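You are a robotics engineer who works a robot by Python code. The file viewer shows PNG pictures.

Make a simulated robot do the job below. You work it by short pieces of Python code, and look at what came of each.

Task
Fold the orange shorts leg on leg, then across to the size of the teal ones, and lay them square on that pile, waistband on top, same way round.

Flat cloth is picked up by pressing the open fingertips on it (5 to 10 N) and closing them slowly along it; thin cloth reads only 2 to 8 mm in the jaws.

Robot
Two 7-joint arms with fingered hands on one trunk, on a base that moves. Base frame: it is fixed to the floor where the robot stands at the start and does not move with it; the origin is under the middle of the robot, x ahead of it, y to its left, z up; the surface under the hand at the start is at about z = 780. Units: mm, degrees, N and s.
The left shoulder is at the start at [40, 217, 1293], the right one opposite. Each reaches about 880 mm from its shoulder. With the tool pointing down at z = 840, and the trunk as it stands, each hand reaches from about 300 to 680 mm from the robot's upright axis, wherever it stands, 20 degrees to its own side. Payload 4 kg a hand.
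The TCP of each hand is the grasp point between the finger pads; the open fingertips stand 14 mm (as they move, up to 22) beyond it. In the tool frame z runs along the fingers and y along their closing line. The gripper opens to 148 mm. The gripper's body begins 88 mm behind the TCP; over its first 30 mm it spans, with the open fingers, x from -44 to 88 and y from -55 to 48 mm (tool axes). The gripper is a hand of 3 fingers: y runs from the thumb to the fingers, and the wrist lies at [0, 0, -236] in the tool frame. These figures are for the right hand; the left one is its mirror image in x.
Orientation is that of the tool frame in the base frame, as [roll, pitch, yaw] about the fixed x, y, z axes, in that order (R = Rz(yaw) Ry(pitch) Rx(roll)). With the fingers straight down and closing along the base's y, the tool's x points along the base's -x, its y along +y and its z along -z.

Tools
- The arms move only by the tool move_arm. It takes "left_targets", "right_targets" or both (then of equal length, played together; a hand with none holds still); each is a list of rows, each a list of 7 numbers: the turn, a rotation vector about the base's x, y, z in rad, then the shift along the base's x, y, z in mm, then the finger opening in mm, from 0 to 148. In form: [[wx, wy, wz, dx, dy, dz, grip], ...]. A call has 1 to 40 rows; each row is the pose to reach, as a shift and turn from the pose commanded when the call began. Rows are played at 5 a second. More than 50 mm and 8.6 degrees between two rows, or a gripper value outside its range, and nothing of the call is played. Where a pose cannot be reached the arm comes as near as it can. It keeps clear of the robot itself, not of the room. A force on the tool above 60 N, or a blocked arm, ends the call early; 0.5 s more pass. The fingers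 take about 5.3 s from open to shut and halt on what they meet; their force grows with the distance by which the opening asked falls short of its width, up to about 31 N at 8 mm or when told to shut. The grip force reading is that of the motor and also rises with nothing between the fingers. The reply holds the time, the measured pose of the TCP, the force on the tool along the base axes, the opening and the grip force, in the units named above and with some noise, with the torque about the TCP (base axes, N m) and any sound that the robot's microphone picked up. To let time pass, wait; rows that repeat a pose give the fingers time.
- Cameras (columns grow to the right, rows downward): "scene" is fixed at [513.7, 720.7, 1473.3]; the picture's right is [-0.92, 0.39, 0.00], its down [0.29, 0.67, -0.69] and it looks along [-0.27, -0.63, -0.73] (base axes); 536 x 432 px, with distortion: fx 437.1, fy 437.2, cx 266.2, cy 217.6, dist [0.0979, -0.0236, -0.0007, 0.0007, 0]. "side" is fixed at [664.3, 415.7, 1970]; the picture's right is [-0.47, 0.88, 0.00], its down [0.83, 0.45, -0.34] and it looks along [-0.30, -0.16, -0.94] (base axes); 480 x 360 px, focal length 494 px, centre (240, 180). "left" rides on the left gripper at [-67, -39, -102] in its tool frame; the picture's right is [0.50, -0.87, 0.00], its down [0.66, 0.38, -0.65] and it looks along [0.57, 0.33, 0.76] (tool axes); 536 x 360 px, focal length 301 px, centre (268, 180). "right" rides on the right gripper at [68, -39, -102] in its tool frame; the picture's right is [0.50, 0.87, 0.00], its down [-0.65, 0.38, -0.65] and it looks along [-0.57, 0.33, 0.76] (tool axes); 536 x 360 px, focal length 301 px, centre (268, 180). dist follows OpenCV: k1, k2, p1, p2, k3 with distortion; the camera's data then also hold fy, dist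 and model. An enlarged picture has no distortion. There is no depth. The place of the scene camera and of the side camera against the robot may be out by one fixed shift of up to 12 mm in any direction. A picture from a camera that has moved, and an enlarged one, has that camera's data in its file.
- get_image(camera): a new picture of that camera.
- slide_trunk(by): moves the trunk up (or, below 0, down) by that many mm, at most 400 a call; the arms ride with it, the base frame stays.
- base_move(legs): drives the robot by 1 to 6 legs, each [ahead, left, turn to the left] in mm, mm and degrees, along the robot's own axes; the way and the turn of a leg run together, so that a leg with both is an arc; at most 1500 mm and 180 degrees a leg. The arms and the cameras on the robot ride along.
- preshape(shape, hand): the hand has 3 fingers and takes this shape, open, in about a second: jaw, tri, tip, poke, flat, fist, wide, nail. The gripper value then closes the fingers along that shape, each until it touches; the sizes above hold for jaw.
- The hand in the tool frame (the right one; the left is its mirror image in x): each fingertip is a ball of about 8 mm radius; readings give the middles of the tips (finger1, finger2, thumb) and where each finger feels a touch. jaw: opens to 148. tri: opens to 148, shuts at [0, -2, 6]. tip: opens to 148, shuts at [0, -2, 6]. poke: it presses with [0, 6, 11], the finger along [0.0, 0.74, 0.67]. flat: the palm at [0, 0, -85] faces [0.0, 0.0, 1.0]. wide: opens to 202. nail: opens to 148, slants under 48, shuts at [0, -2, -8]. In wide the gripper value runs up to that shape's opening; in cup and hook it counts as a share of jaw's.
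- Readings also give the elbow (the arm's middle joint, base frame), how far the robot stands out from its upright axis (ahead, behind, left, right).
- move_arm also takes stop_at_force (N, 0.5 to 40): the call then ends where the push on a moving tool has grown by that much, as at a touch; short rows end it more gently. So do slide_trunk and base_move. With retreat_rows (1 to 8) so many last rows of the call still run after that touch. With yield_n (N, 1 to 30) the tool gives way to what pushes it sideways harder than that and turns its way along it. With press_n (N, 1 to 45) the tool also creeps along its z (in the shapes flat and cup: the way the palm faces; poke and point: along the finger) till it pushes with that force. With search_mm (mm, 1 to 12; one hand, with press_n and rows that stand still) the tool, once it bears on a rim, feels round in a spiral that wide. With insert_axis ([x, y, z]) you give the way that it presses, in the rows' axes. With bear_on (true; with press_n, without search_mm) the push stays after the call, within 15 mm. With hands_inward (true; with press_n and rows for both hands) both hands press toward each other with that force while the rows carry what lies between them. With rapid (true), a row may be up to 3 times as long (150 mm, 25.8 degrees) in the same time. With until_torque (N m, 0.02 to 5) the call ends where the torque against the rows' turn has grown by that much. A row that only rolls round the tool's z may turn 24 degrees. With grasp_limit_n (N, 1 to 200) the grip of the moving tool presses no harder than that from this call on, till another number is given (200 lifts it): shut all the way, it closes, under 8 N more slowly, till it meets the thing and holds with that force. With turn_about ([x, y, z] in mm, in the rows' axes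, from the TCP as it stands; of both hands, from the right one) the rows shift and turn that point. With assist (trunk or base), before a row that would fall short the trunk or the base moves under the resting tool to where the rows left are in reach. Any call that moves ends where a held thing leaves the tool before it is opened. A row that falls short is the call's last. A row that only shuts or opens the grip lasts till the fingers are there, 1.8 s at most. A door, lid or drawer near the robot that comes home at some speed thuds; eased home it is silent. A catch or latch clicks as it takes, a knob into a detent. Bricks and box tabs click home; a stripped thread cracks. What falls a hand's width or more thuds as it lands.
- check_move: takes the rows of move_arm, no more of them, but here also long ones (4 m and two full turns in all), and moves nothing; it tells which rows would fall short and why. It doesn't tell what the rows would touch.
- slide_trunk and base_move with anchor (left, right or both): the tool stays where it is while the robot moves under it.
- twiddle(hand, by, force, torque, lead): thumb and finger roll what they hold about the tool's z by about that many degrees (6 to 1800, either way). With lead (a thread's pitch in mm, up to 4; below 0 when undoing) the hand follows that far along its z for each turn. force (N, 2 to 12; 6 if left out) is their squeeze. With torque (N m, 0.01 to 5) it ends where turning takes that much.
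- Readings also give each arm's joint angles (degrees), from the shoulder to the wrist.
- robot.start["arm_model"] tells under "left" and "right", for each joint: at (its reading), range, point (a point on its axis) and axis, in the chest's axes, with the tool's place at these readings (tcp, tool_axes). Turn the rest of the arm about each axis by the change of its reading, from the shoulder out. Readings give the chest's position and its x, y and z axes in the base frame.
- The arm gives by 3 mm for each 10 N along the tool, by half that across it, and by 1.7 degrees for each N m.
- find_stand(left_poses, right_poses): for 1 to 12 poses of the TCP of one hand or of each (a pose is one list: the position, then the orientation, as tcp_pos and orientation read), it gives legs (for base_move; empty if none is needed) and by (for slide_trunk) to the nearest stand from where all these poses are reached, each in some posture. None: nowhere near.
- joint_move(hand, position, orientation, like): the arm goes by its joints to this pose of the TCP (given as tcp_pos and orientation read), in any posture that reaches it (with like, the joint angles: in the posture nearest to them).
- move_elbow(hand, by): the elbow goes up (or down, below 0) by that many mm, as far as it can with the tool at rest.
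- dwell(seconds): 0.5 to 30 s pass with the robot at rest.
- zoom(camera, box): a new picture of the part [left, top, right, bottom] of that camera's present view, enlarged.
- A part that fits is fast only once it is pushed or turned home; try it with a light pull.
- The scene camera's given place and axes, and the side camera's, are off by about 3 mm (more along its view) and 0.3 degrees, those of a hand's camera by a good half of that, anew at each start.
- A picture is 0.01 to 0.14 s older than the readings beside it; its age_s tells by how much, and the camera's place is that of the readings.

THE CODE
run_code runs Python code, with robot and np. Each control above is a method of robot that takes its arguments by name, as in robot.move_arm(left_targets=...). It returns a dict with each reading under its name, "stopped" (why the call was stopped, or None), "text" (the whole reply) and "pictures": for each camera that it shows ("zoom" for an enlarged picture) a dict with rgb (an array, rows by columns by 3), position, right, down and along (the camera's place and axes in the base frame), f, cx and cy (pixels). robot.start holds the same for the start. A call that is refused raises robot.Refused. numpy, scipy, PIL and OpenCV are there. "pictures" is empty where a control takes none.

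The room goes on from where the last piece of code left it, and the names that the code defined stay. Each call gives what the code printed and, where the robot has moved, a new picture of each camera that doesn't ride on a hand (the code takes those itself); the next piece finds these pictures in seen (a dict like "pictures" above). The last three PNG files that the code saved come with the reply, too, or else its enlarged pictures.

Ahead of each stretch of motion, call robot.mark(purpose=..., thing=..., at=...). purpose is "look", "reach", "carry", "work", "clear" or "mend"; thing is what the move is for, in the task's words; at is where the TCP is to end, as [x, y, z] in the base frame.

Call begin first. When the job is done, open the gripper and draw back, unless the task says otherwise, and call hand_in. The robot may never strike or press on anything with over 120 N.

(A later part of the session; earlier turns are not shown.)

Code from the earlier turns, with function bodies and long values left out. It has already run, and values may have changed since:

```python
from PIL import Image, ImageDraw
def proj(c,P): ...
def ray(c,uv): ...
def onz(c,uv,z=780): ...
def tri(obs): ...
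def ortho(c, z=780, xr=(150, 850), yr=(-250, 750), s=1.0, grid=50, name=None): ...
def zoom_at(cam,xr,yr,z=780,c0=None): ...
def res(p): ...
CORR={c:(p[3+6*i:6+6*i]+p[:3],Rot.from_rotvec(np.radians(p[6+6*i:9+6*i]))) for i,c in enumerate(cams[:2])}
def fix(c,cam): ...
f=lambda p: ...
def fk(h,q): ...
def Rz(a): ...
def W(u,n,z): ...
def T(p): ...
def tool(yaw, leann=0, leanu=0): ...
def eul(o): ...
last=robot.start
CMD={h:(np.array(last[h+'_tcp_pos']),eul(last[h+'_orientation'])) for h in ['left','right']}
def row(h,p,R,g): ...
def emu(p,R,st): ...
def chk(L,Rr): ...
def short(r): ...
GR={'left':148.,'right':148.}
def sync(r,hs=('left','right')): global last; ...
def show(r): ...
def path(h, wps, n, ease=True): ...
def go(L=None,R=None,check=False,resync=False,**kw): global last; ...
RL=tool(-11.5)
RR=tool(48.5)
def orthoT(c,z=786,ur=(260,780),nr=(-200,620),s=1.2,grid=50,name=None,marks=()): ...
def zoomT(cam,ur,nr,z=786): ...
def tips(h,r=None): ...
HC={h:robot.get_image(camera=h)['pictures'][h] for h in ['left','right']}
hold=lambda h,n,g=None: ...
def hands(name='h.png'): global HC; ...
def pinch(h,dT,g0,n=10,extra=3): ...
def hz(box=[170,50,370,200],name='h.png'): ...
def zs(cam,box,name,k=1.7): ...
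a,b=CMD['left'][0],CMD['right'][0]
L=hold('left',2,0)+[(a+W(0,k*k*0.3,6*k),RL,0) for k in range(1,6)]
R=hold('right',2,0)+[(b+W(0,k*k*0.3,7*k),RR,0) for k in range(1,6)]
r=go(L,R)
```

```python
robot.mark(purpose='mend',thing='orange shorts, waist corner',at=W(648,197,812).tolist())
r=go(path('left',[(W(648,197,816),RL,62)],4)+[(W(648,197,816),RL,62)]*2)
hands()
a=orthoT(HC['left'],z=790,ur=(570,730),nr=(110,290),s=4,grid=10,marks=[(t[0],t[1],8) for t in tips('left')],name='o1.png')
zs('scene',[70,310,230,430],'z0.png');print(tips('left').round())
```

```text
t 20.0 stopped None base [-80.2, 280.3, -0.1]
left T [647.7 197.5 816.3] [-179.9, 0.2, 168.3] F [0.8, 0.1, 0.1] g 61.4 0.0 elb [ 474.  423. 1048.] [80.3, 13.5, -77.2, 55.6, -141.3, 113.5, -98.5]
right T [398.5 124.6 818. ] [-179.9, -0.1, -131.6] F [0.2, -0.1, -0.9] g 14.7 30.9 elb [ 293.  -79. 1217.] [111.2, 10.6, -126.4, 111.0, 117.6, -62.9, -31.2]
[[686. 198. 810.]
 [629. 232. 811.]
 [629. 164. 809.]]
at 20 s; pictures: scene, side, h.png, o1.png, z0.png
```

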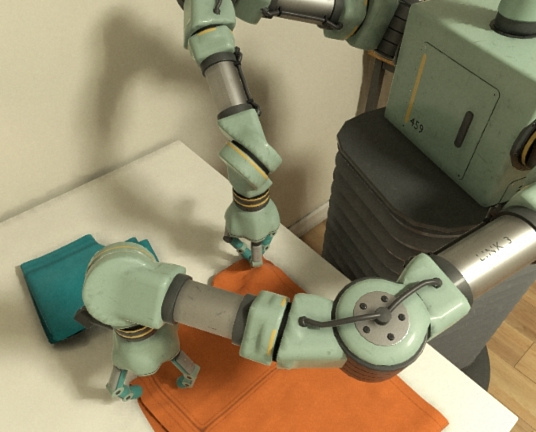

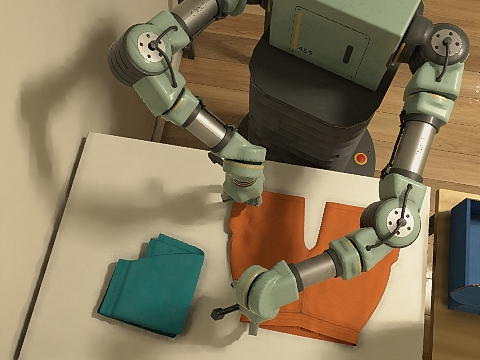

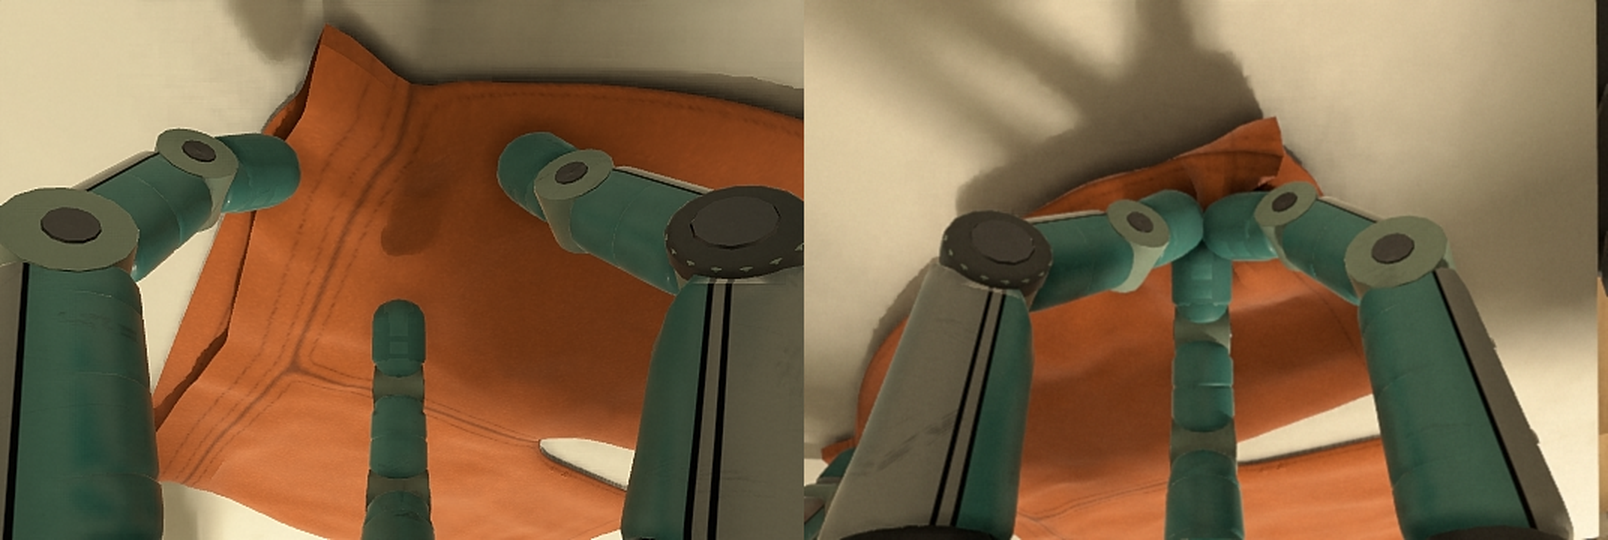

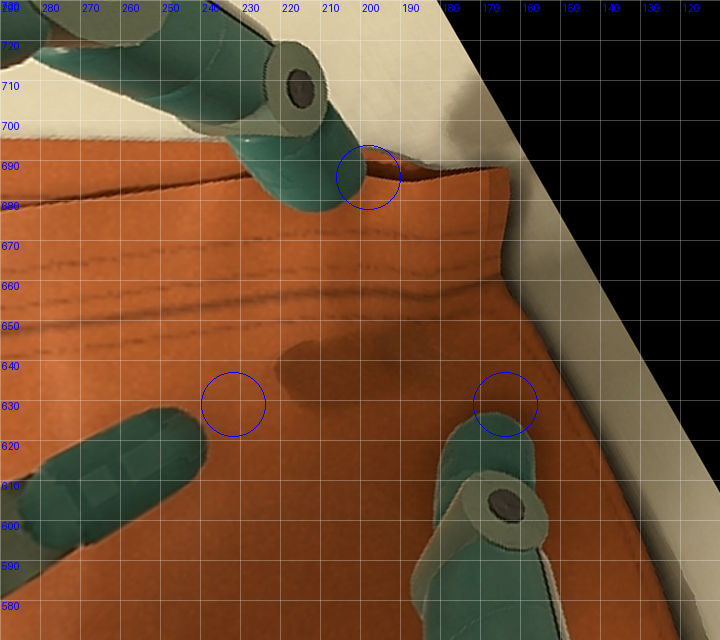

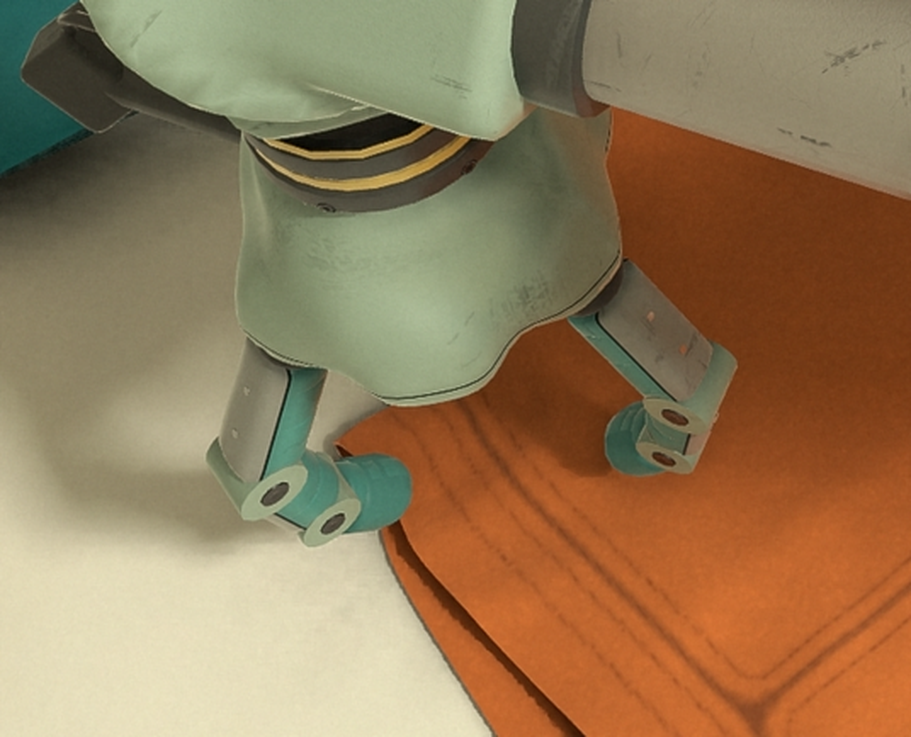

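```python
robot.mark(purpose='mend',thing='orange shorts, pinch waist corner',at=W(643,188,796).tolist())
p=W(643,188,805)
go(path('left',[(p,RL,62)],3))
r=go(hold('left',8),press_n=9)
r=go(pinch('left',(-6,11),62,n=15,extra=3),press_n=9)
print(r['left_fingertips'])
hands();hz(name='z1.png');zs('scene',[70,310,230,430],'z0.png');
```

```text
t 21.0 stopped None base [-80.2, 280.3, -0.1]
left T [643.1 188.  805.2] [-179.9, 0.2, 168.3] F [-0.2, -0.2, 0.4] g 61.9 0.0 elb [ 471.  415. 1041.] [79.2, 12.2, -77.2, 54.8, -141.6, 112.3, -97.4]
right T [398.5 124.6 817.9] [-179.9, -0.1, -131.6] F [0.3, -0.1, -0.9] g 14.7 30.5 elb [ 293.  -79. 1217.] [111.2, 10.6, -126.4, 111.0, 117.6, -62.9, -31.1]
t 22.9 stopped None base [-80.2, 280.3, -0.1]
left T [643.1 188.1 796.7] [179.8, 0.4, 168.3] F [-0.6, 0.4, 9.9] g 61.6 0.0 elb [ 470.  413. 1036.] [78.4, 12.0, -77.3, 54.3, -141.7, 111.1, -97.0]
right T [398.3 124.8 818. ] [-179.9, -0.1, -131.6] F [0.3, 0.3, -1.2] g 14.7 30.6 elb [ 294.  -79. 1216.] [111.1, 10.6, -126.4, 110.8, 117.6, -62.9, -31.3]
t 29.5 stopped None base [-80.2, 280.3, -0.1]
left T [636.9 197.6 792.8] [-179.7, 0.5, 168.2] F [-0.1, -3.1, 9.0] g 20.5 31.0 elb [ 472.  430. 1031.] [77.6, 14.6, -77.3, 59.0, -141.4, 111.0, -95.2]
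right T [398.5 124.5 818.1] [-179.9, 0.0, -131.6] F [1.2, 0.8, -0.3] g 14.7 31.1 elb [ 294.  -79. 1217.] [111.1, 10.6, -126.4, 110.8, 117.6, -62.9, -31.3]
[[-8.1, 3.3, 2.1], [8.2, 4.4, 1.1], [-0.4, -12.1, 1.9]]
at 30 s; pictures: scene, side, h.png, z1.png, z0.png
```

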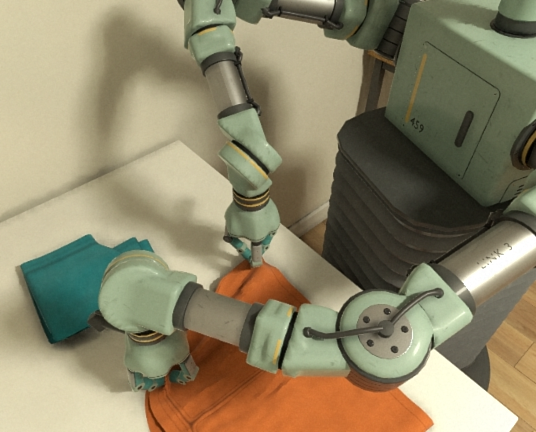

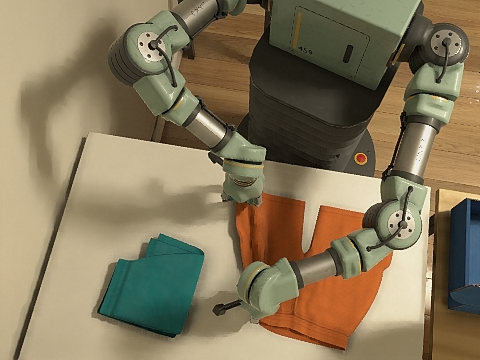

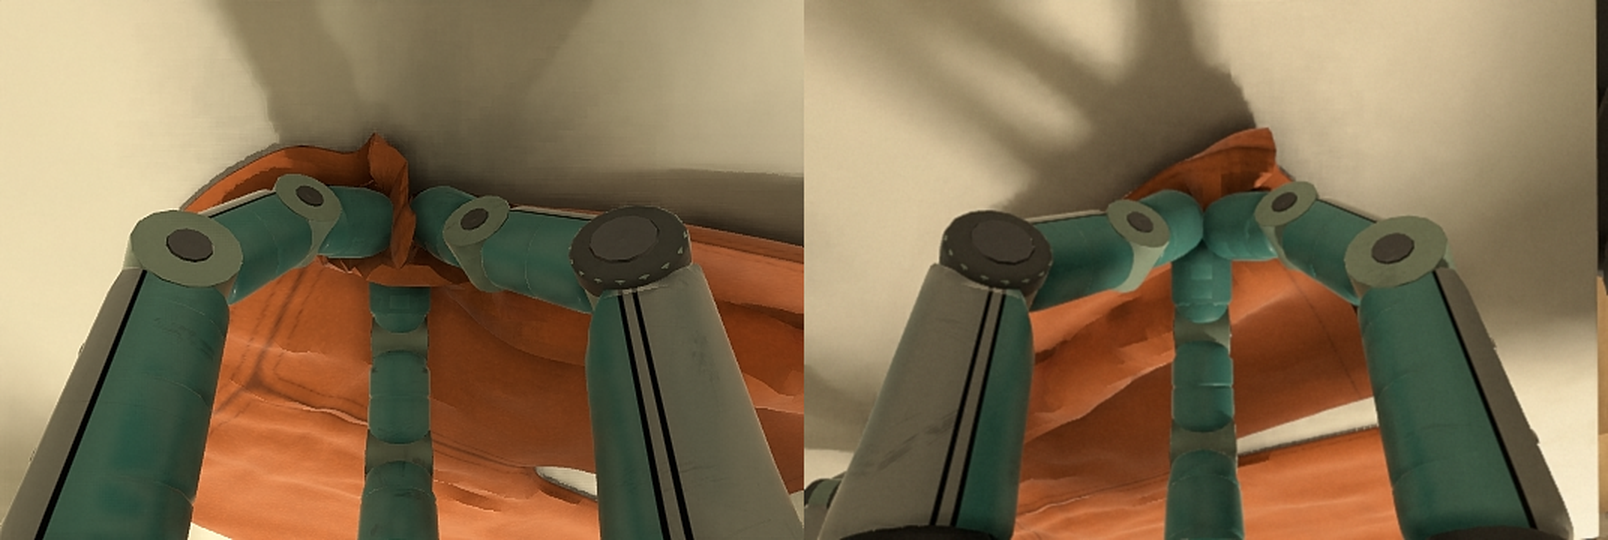

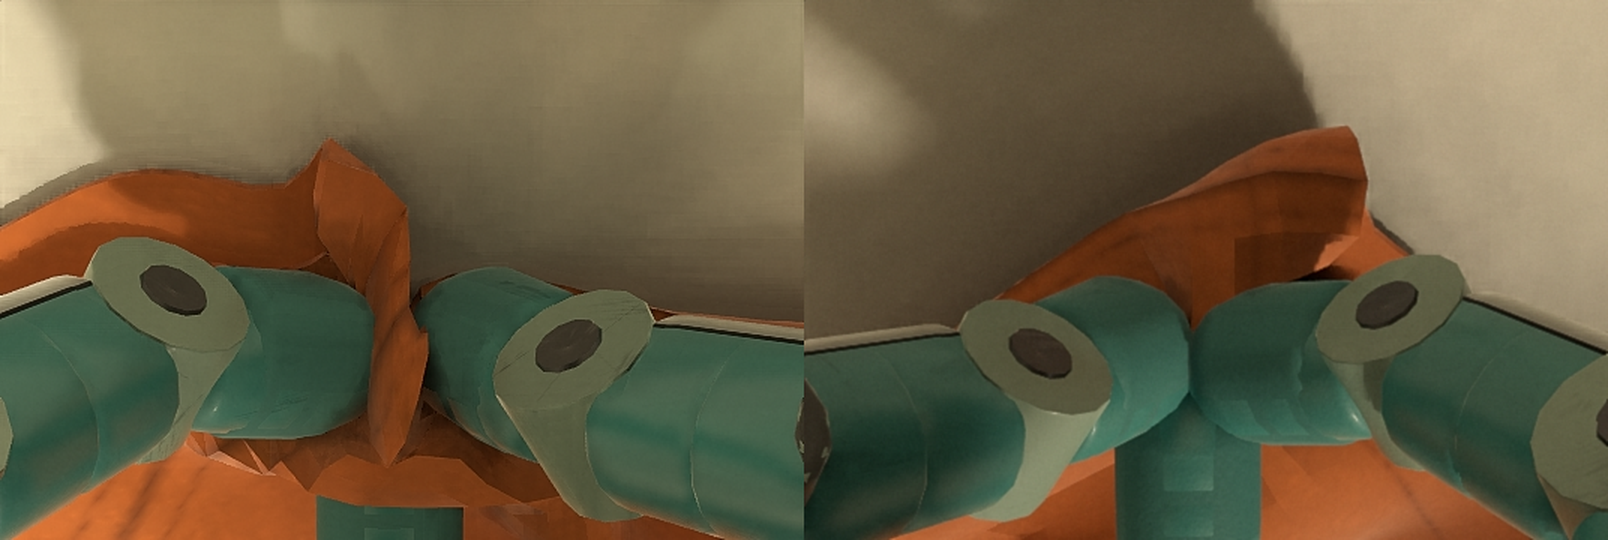

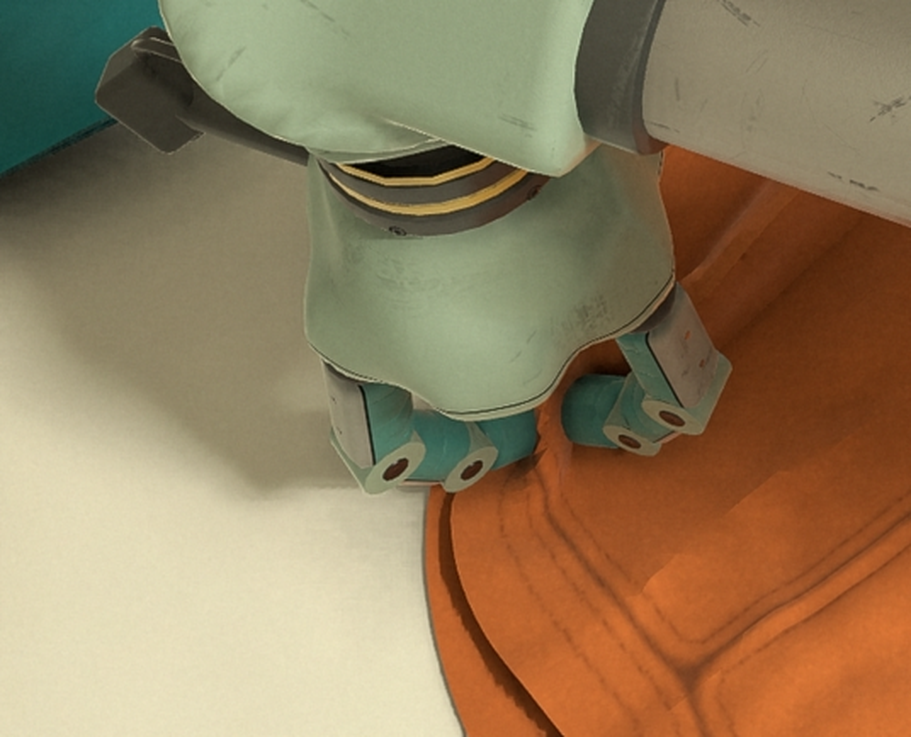

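```python
def views(ur=(300,740),nr=(50,570),z=788,s=2,cams=('side','scene'),marks=()):
    global VC
    VC={}
    for i,c in enumerate(cams):
        VC[c]=zoomT(c,ur,nr,z) if c in CORR else robot.get_image(camera=c)['pictures'][c]
        orthoT(VC[c],z=z,ur=ur,nr=nr,s=s,name=f'v{i}.png',marks=marks)
views(cams=('side','scene','left'))
```

```text
at 30 s; pictures: v0.png, v1.png, v2.png
```

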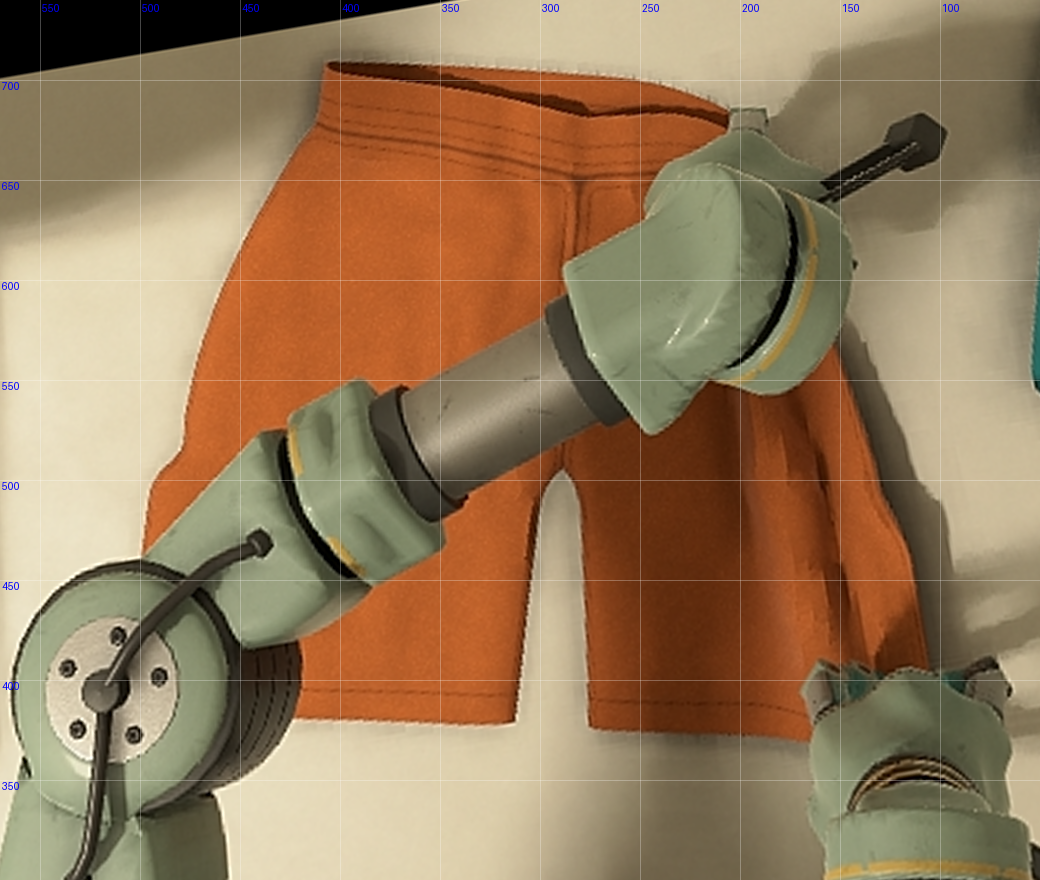

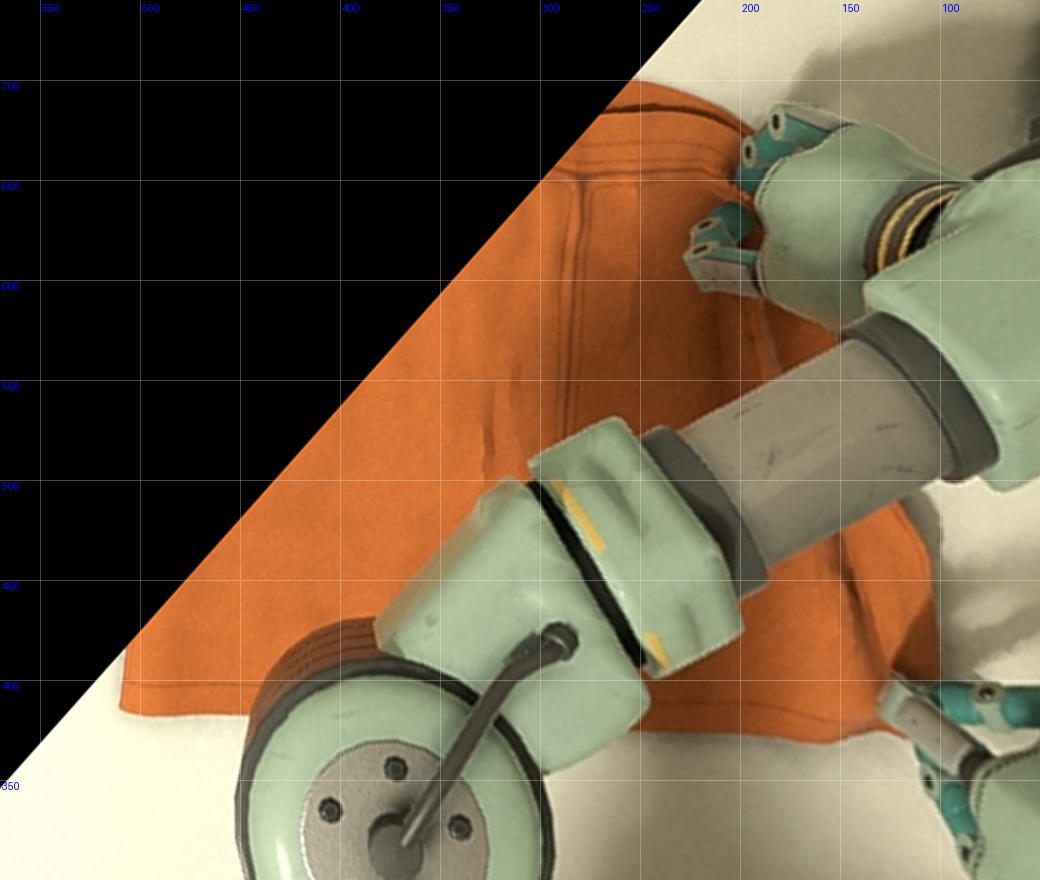

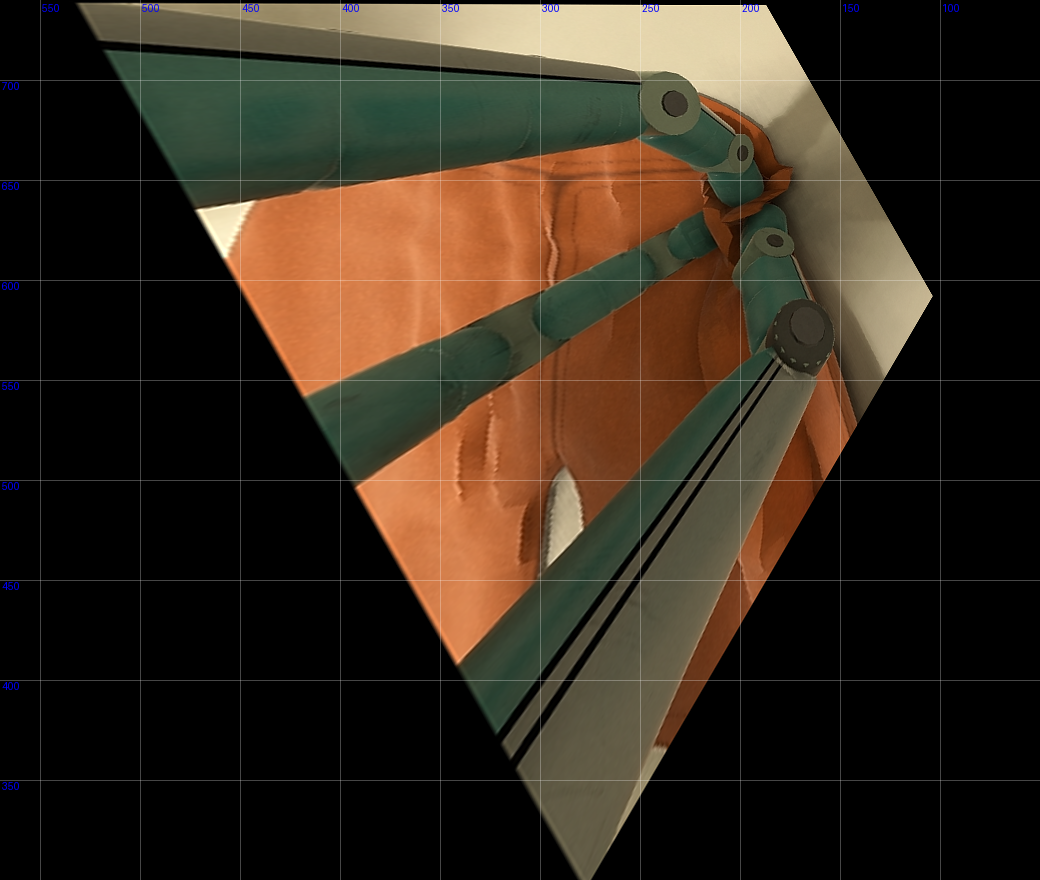

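```python
robot.mark(purpose='work',thing='orange shorts, fold leg on leg',at=W(638,228,857).tolist())
L=path('left',[(W(637,205,826),tool(-11.5,3),0),(W(638,228,857),tool(-11.5,10),0)],14)
R=path('right',[(W(406,148,872),RR,0),(W(412,196,925),RR,0),(W(415,238,945),RR,0)],14)
print(go(L,R,check=True))
r=go(L,R)
hands();views(cams=('side',))
```

```text
ok
t 33.4 stopped None base [-80.2, 280.3, -0.1]
left T [638.  230.2 851.6] [-171.5, 4.4, 168.9] F [0.3, -0.7, -0.4] g 20.0 31.1 elb [ 479.  498. 1048.] [79.2, 25.2, -71.4, 71.4, -135.6, 111.6, -94.1]
right T [415.4 238.7 944.9] [-179.9, -0.1, -131.6] F [0.6, -0.5, -0.2] g 14.7 30.8 elb [ 287.   15. 1293.] [123.6, -2.5, -114.6, 98.7, 143.9, -74.8, -31.7]
at 34 s; pictures: scene, side, h.png, v0.png
```

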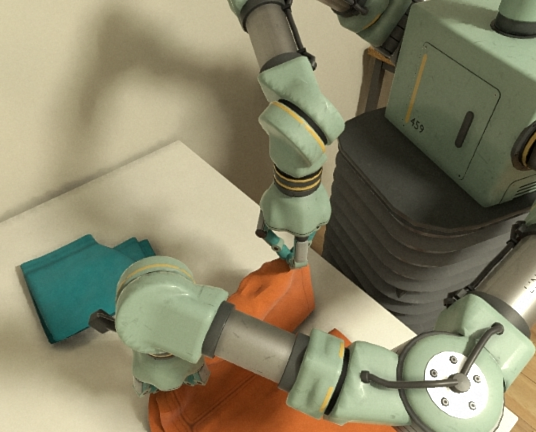

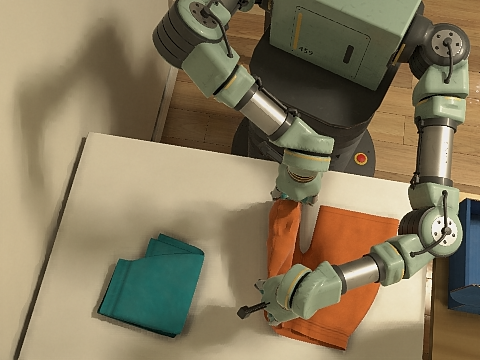

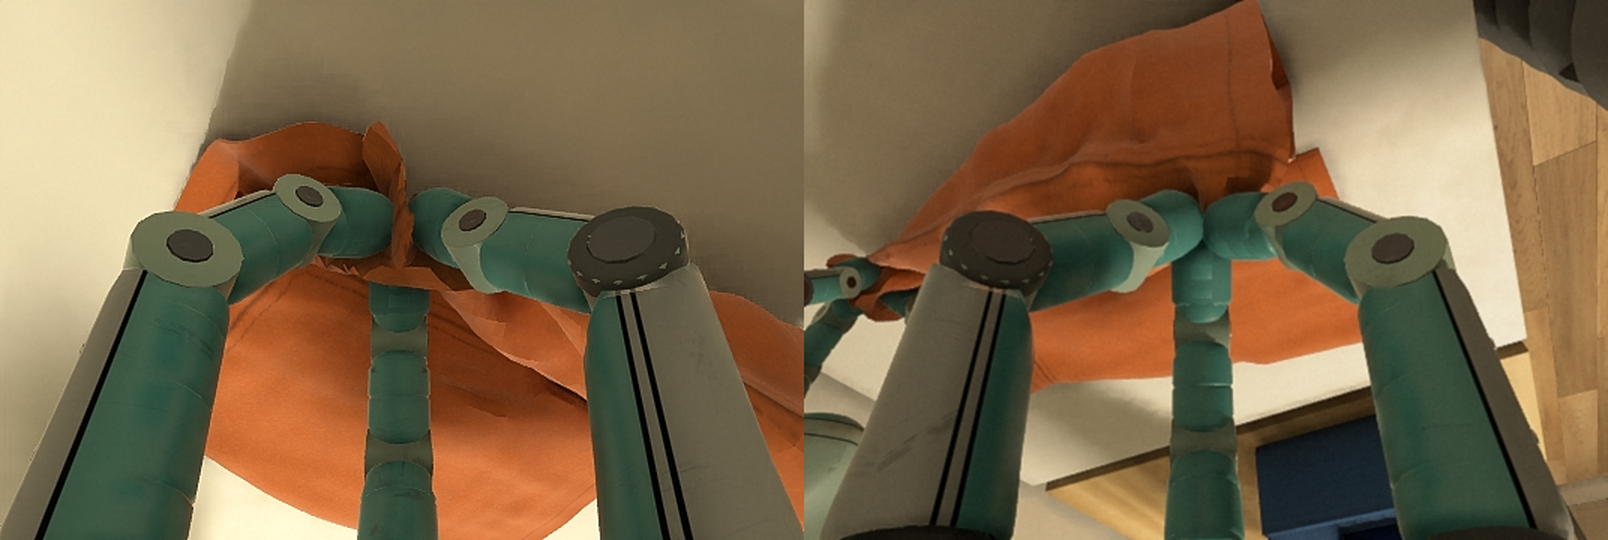

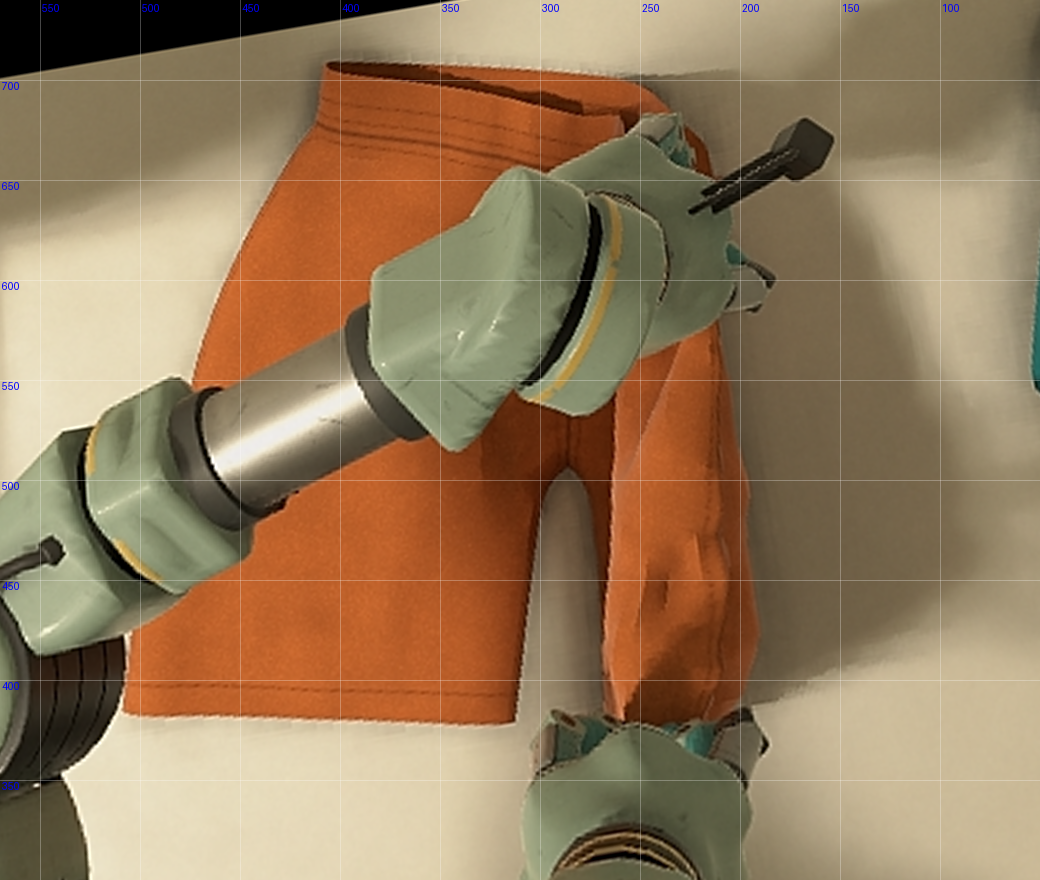

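```python
robot.mark(purpose='work',thing='orange shorts, fold leg on leg',at=W(638,343,852).tolist())
d=W(3,113,0)
r=robot.base_move(legs=[[d[0],d[1],0]]);sync(r);show(r);print(T([*r['robot x, y, heading'][:2],0]))
hands();views(cams=('side',))
for ln in [0,10,15]:
    L=path('left',[(W(642,366,835),tool(-11.5,25),0),(W(644,372,815),tool(-11.5,36),0)],14)
    R=path('right',[(W(415,420,905),tool(48.5,ln/2),0),(W(416,455,855),tool(48.5,ln),0),(W(416,470,815),tool(48.5,ln),0)],14)
    print(ln,go(L,R,check=True))
```

```text
t 38.8 stopped None base [-115.8, 387.8, 0.2]
left T [640.3 343.2 852.3] [-171.5, 4.4, 169.0] F [-0.3, -0.5, 0.0] g 20.0 31.1 elb [ 481.  611. 1048.] [79.2, 25.3, -71.4, 71.5, -135.6, 111.7, -94.0]
right T [418.2 351.4 945. ] [-179.9, -0.1, -131.6] F [1.1, 0.7, -0.7] g 14.7 31.2 elb [ 290.  126. 1293.] [123.6, -2.5, -114.6, 98.7, 143.9, -74.8, -31.7]
[ 13.23486648 404.5037927    0.        ]
0 ok
10 ok
15 r:14.0/0.0 (1 is at the shoulder)
at 39 s; pictures: scene, side, h.png, v0.png
```

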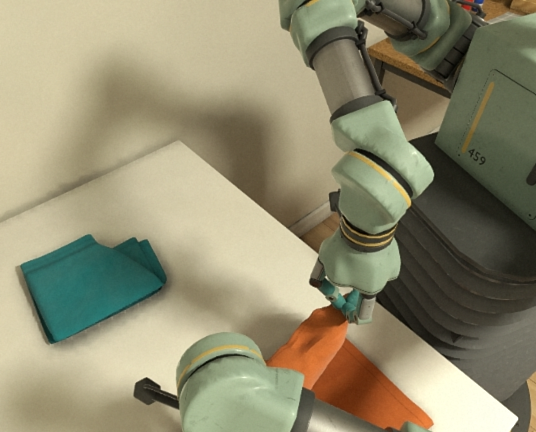

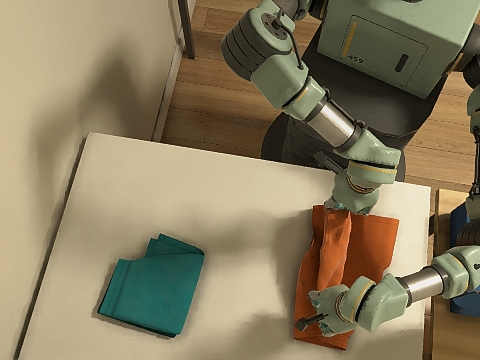

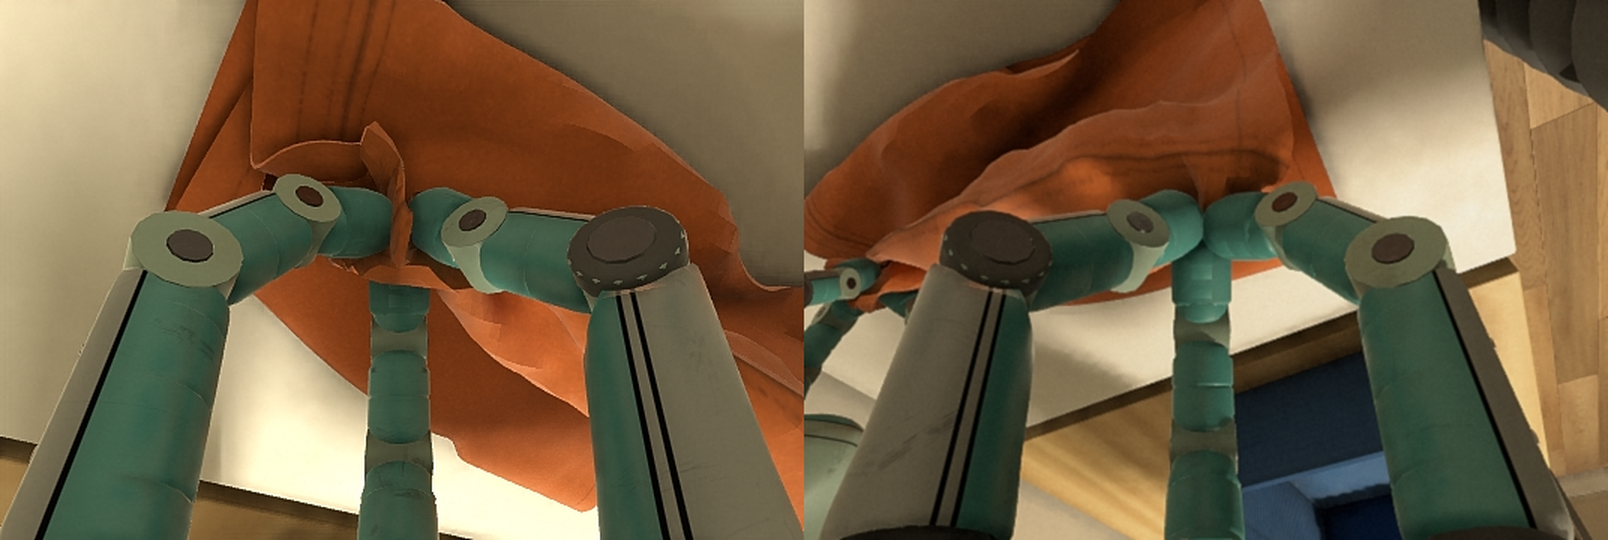

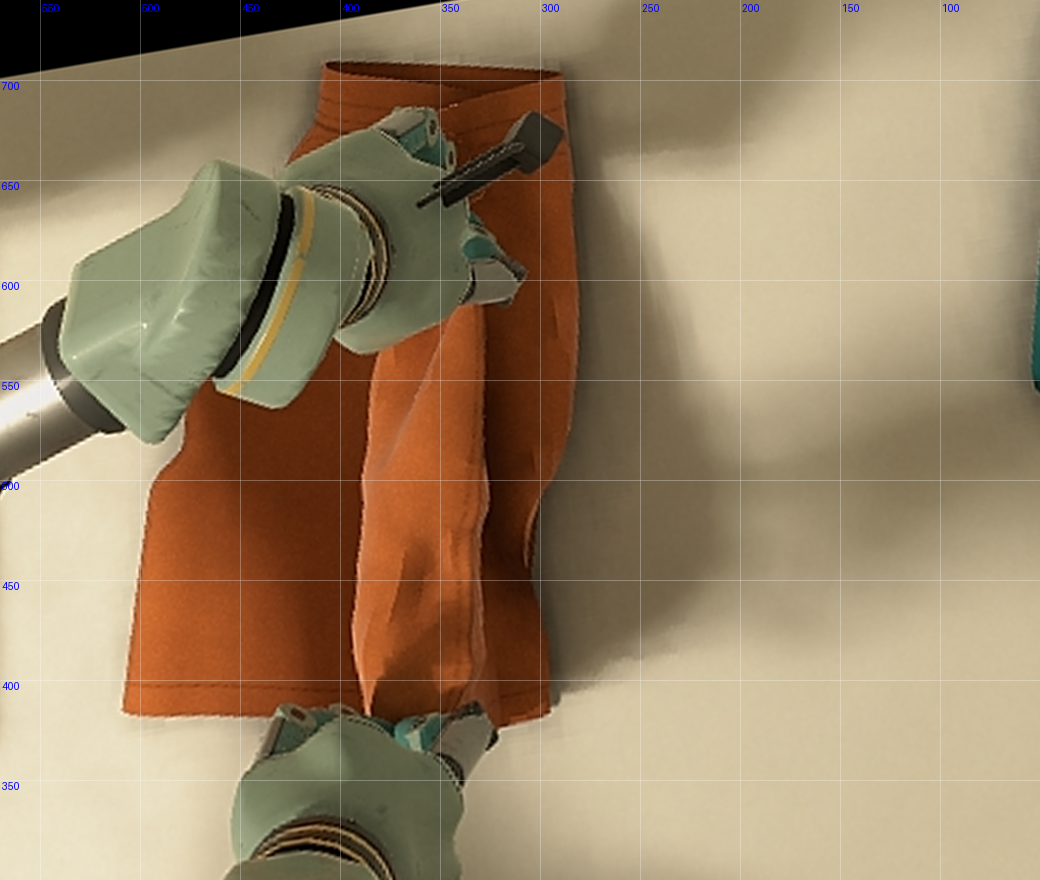

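```python
robot.mark(purpose='work',thing='orange shorts, fold leg on leg',at=W(416,470,818).tolist())
L=path('left',[(W(643,358,836),tool(-11.5,25),0),(W(645,367,818),tool(-11.5,36),0)],14)
R=path('right',[(W(418,415,905),tool(48.5,4),0),(W(418,452,858),tool(48.5,8),0),(W(418,468,818),tool(48.5,8),0)],14)
print(go(L,R,check=True))
r=go(L,R)
hands();views(ur=(330,740),nr=(230,570),s=2.4,cams=('side',))
```

```text
ok
t 42.2 stopped None base [-115.7, 387.7, 0.2]
left T [644.5 367.1 818.4] [-148.1, 17.0, 173.2] F [-1.8, 0.4, 0.8] g 20.0 31.4 elb [442. 695. 962.] [59.4, 36.3, -50.4, 79.4, -122.3, 90.7, -97.7]
right T [418.5 467.6 817.8] [-173.0, -3.8, -132.0] F [2.1, -1.6, 0.7] g 14.7 31.1 elb [ 342.  243. 1141.] [98.6, -23.3, -108.3, 79.4, 128.6, -93.4, -10.4]
at 42 s; pictures: scene, side, h.png, v0.png
```

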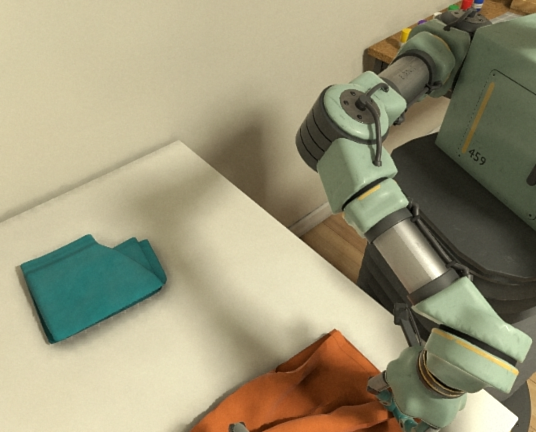

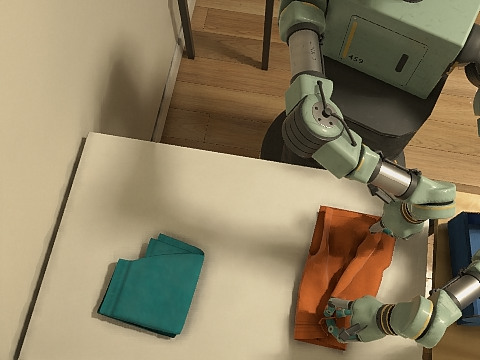

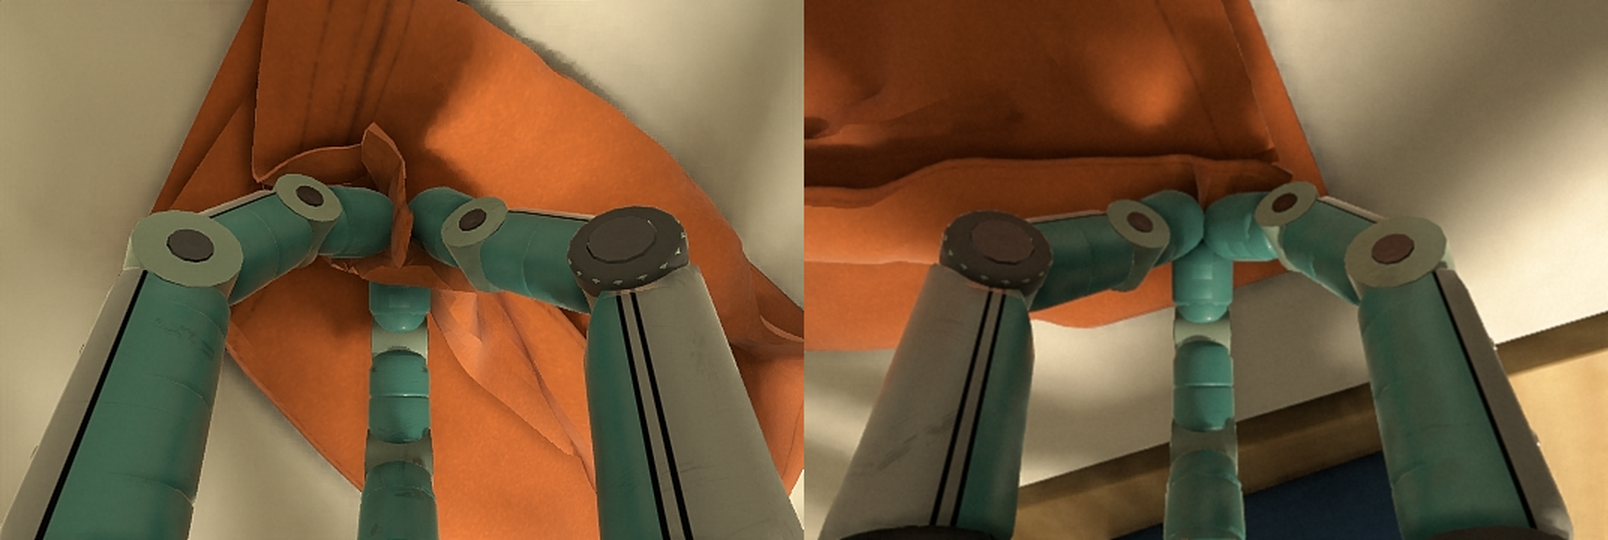

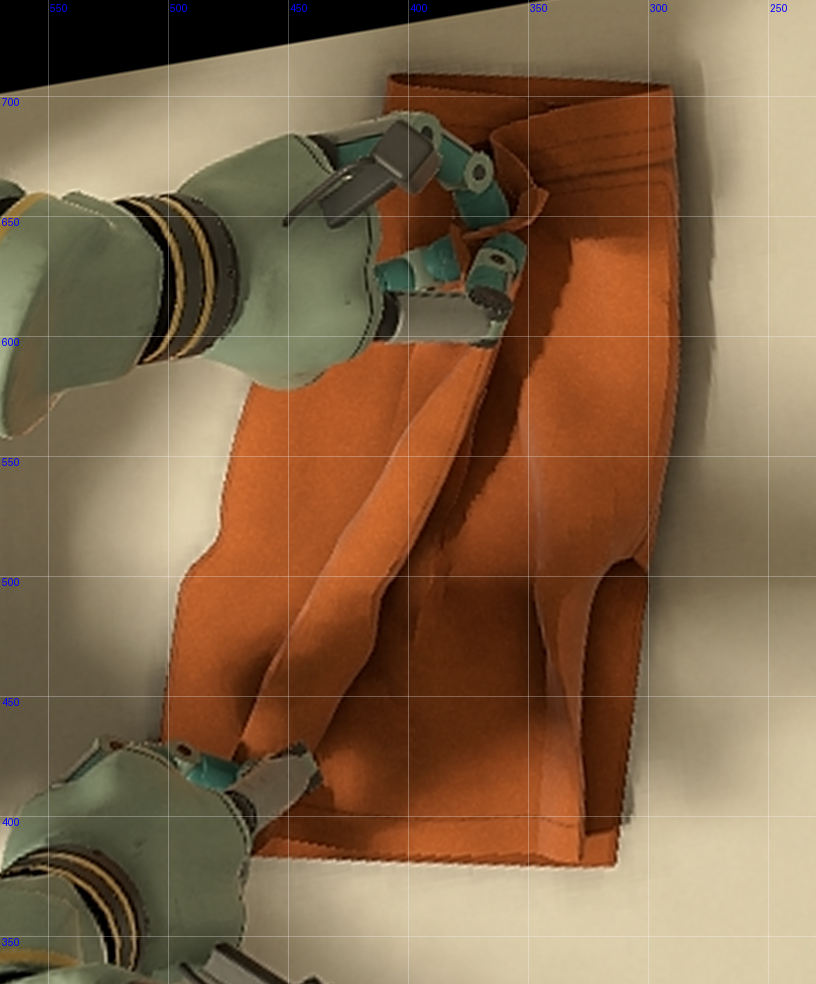

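```python
robot.mark(purpose='clear',thing='orange shorts',at=W(645,385,845).tolist())
L=[(W(645,367+dn,818+dz),tool(-11.5,36-dl),g) for dn,dz,dl,g in [(0,1,0,26),(1,3,0,32),(2,6,1,38),(4,9,2,44),(7,13,3,50),(11,18,4,55),(16,24,5,58),(20,30,6,60)]]
R=[(W(418,468+dn,818+dz),tool(48.5,8-dl),g) for dn,dz,dl,g in [(0,0,0,22),(0,1,0,28),(1,2,0,34),(2,4,1,40),(4,7,2,46),(7,11,3,52),(11,16,4,57),(15,22,5,60)]]
print(go(L,R,check=True))
r=go(L,R)
hands();views(ur=(330,740),nr=(230,570),s=2.4,cams=('side',))
```

```text
ok
t 45.0 stopped None base [-115.7, 387.6, 0.2]
left T [645.8 386.5 848.4] [-153.2, 14.5, 171.9] F [0.3, 0.1, 0.9] g 58.2 0.0 elb [452. 701. 994.] [65.7, 38.2, -54.6, 80.8, -124.0, 97.3, -96.7]
right T [417.6 482.1 839.5] [-177.2, -1.6, -131.7] F [0.4, -1.0, -0.4] g 58.9 0.1 elb [ 342.  234. 1150.] [99.6, -21.7, -104.6, 80.9, 128.6, -91.8, -11.1]
at 45 s; pictures: scene, side, h.png, v0.png
```

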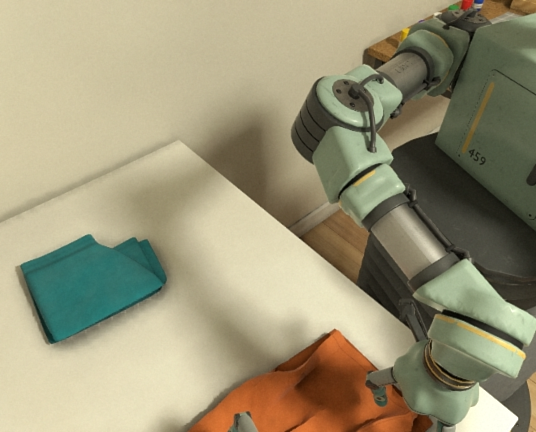

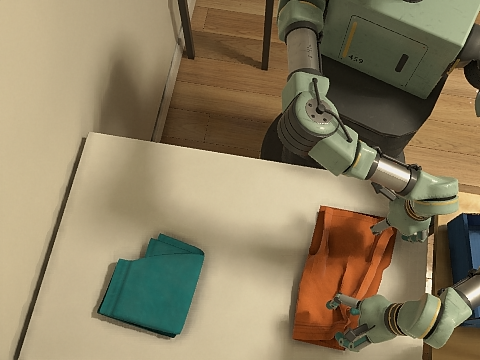

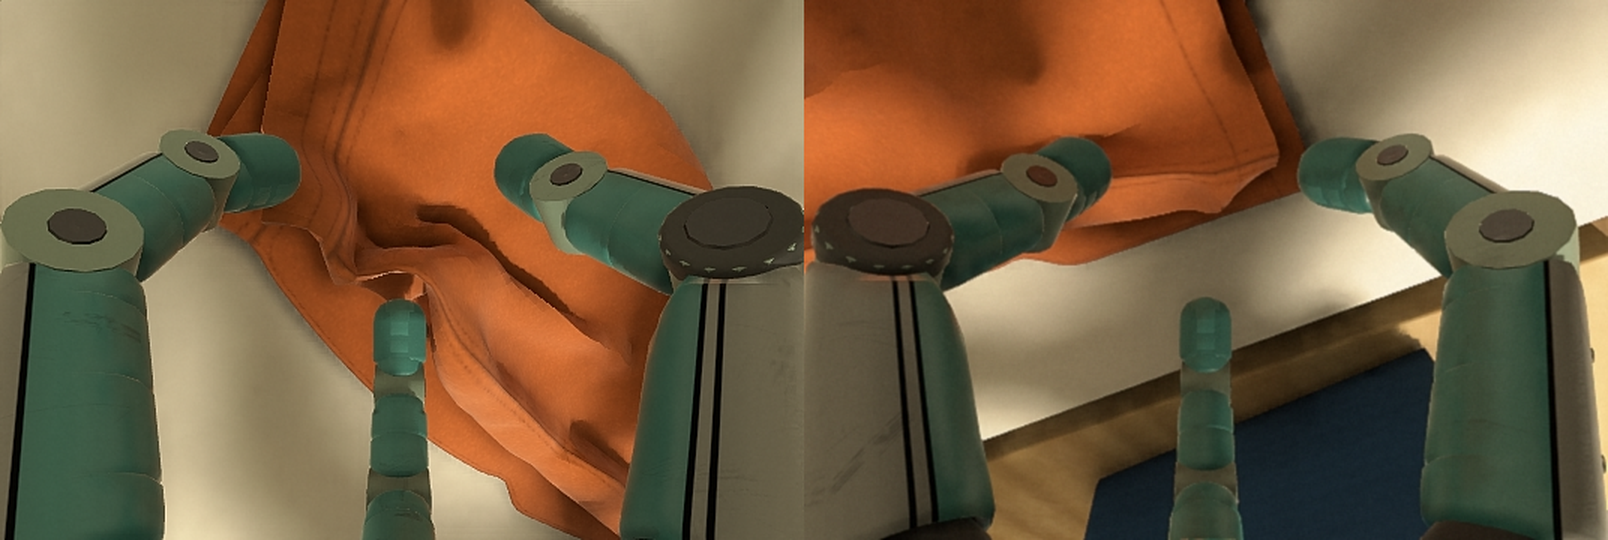

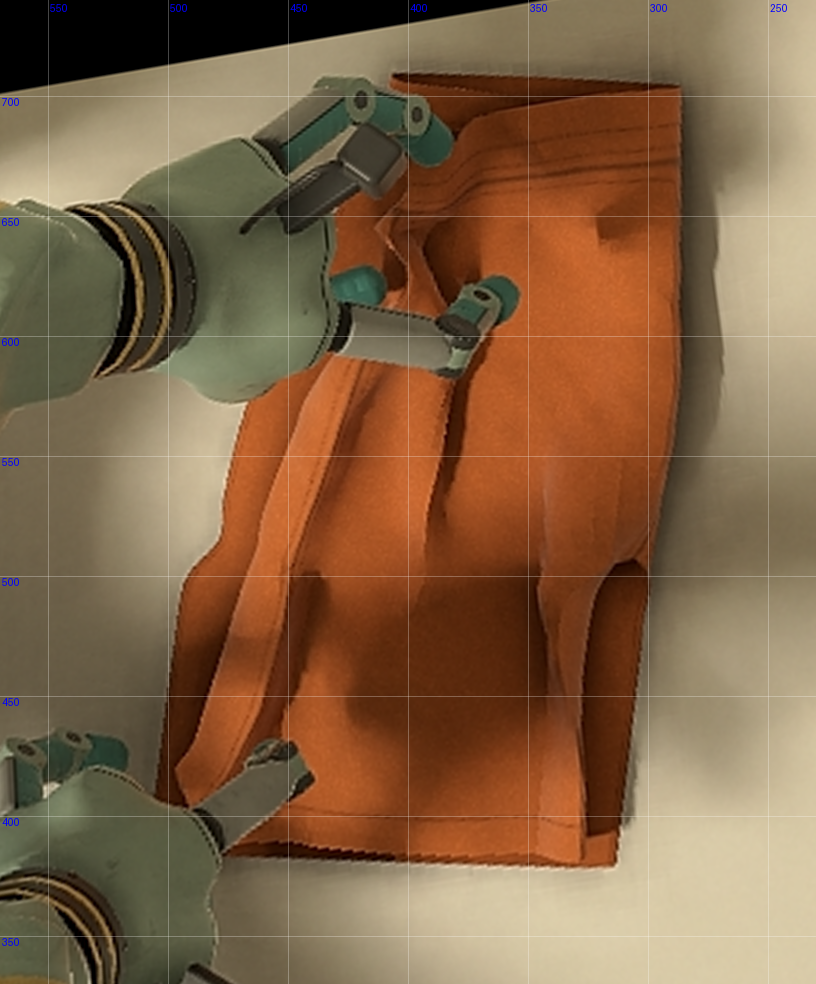

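```python
robot.mark(purpose='clear',thing='orange shorts',at=W(650,440,900).tolist())
L=path('left',[(W(648,418,865),tool(-11.5,26),60),(W(650,445,905),tool(-11.5,15),60)],8)
R=path('right',[(W(405,480,880),tool(48.5,2),60),(W(365,455,940),tool(48.5,0),60)],8)
print(go(L,R,check=True))
r=go(L,R)
hands();views(ur=(330,740),nr=(230,570),s=2.4,cams=('side',),z=795)
```

```text
ok
t 47.0 stopped None base [-115.8, 387.6, 0.2]
left T [650.8 444.3 905. ] [-166.9, 7.7, 169.2] F [-0.7, -0.6, -0.3] g 58.2 0.1 elb [ 465.  709. 1068.] [81.1, 40.9, -67.2, 80.0, -128.7, 113.1, -101.2]
right T [364.  454.4 939.9] [-179.8, -0.1, -131.6] F [0.1, -0.2, -0.8] g 58.9 0.1 elb [ 325.  183. 1232.] [112.3, -12.5, -96.1, 98.4, 137.5, -91.7, -3.7]
at 47 s; pictures: scene, side, h.png, v0.png
```

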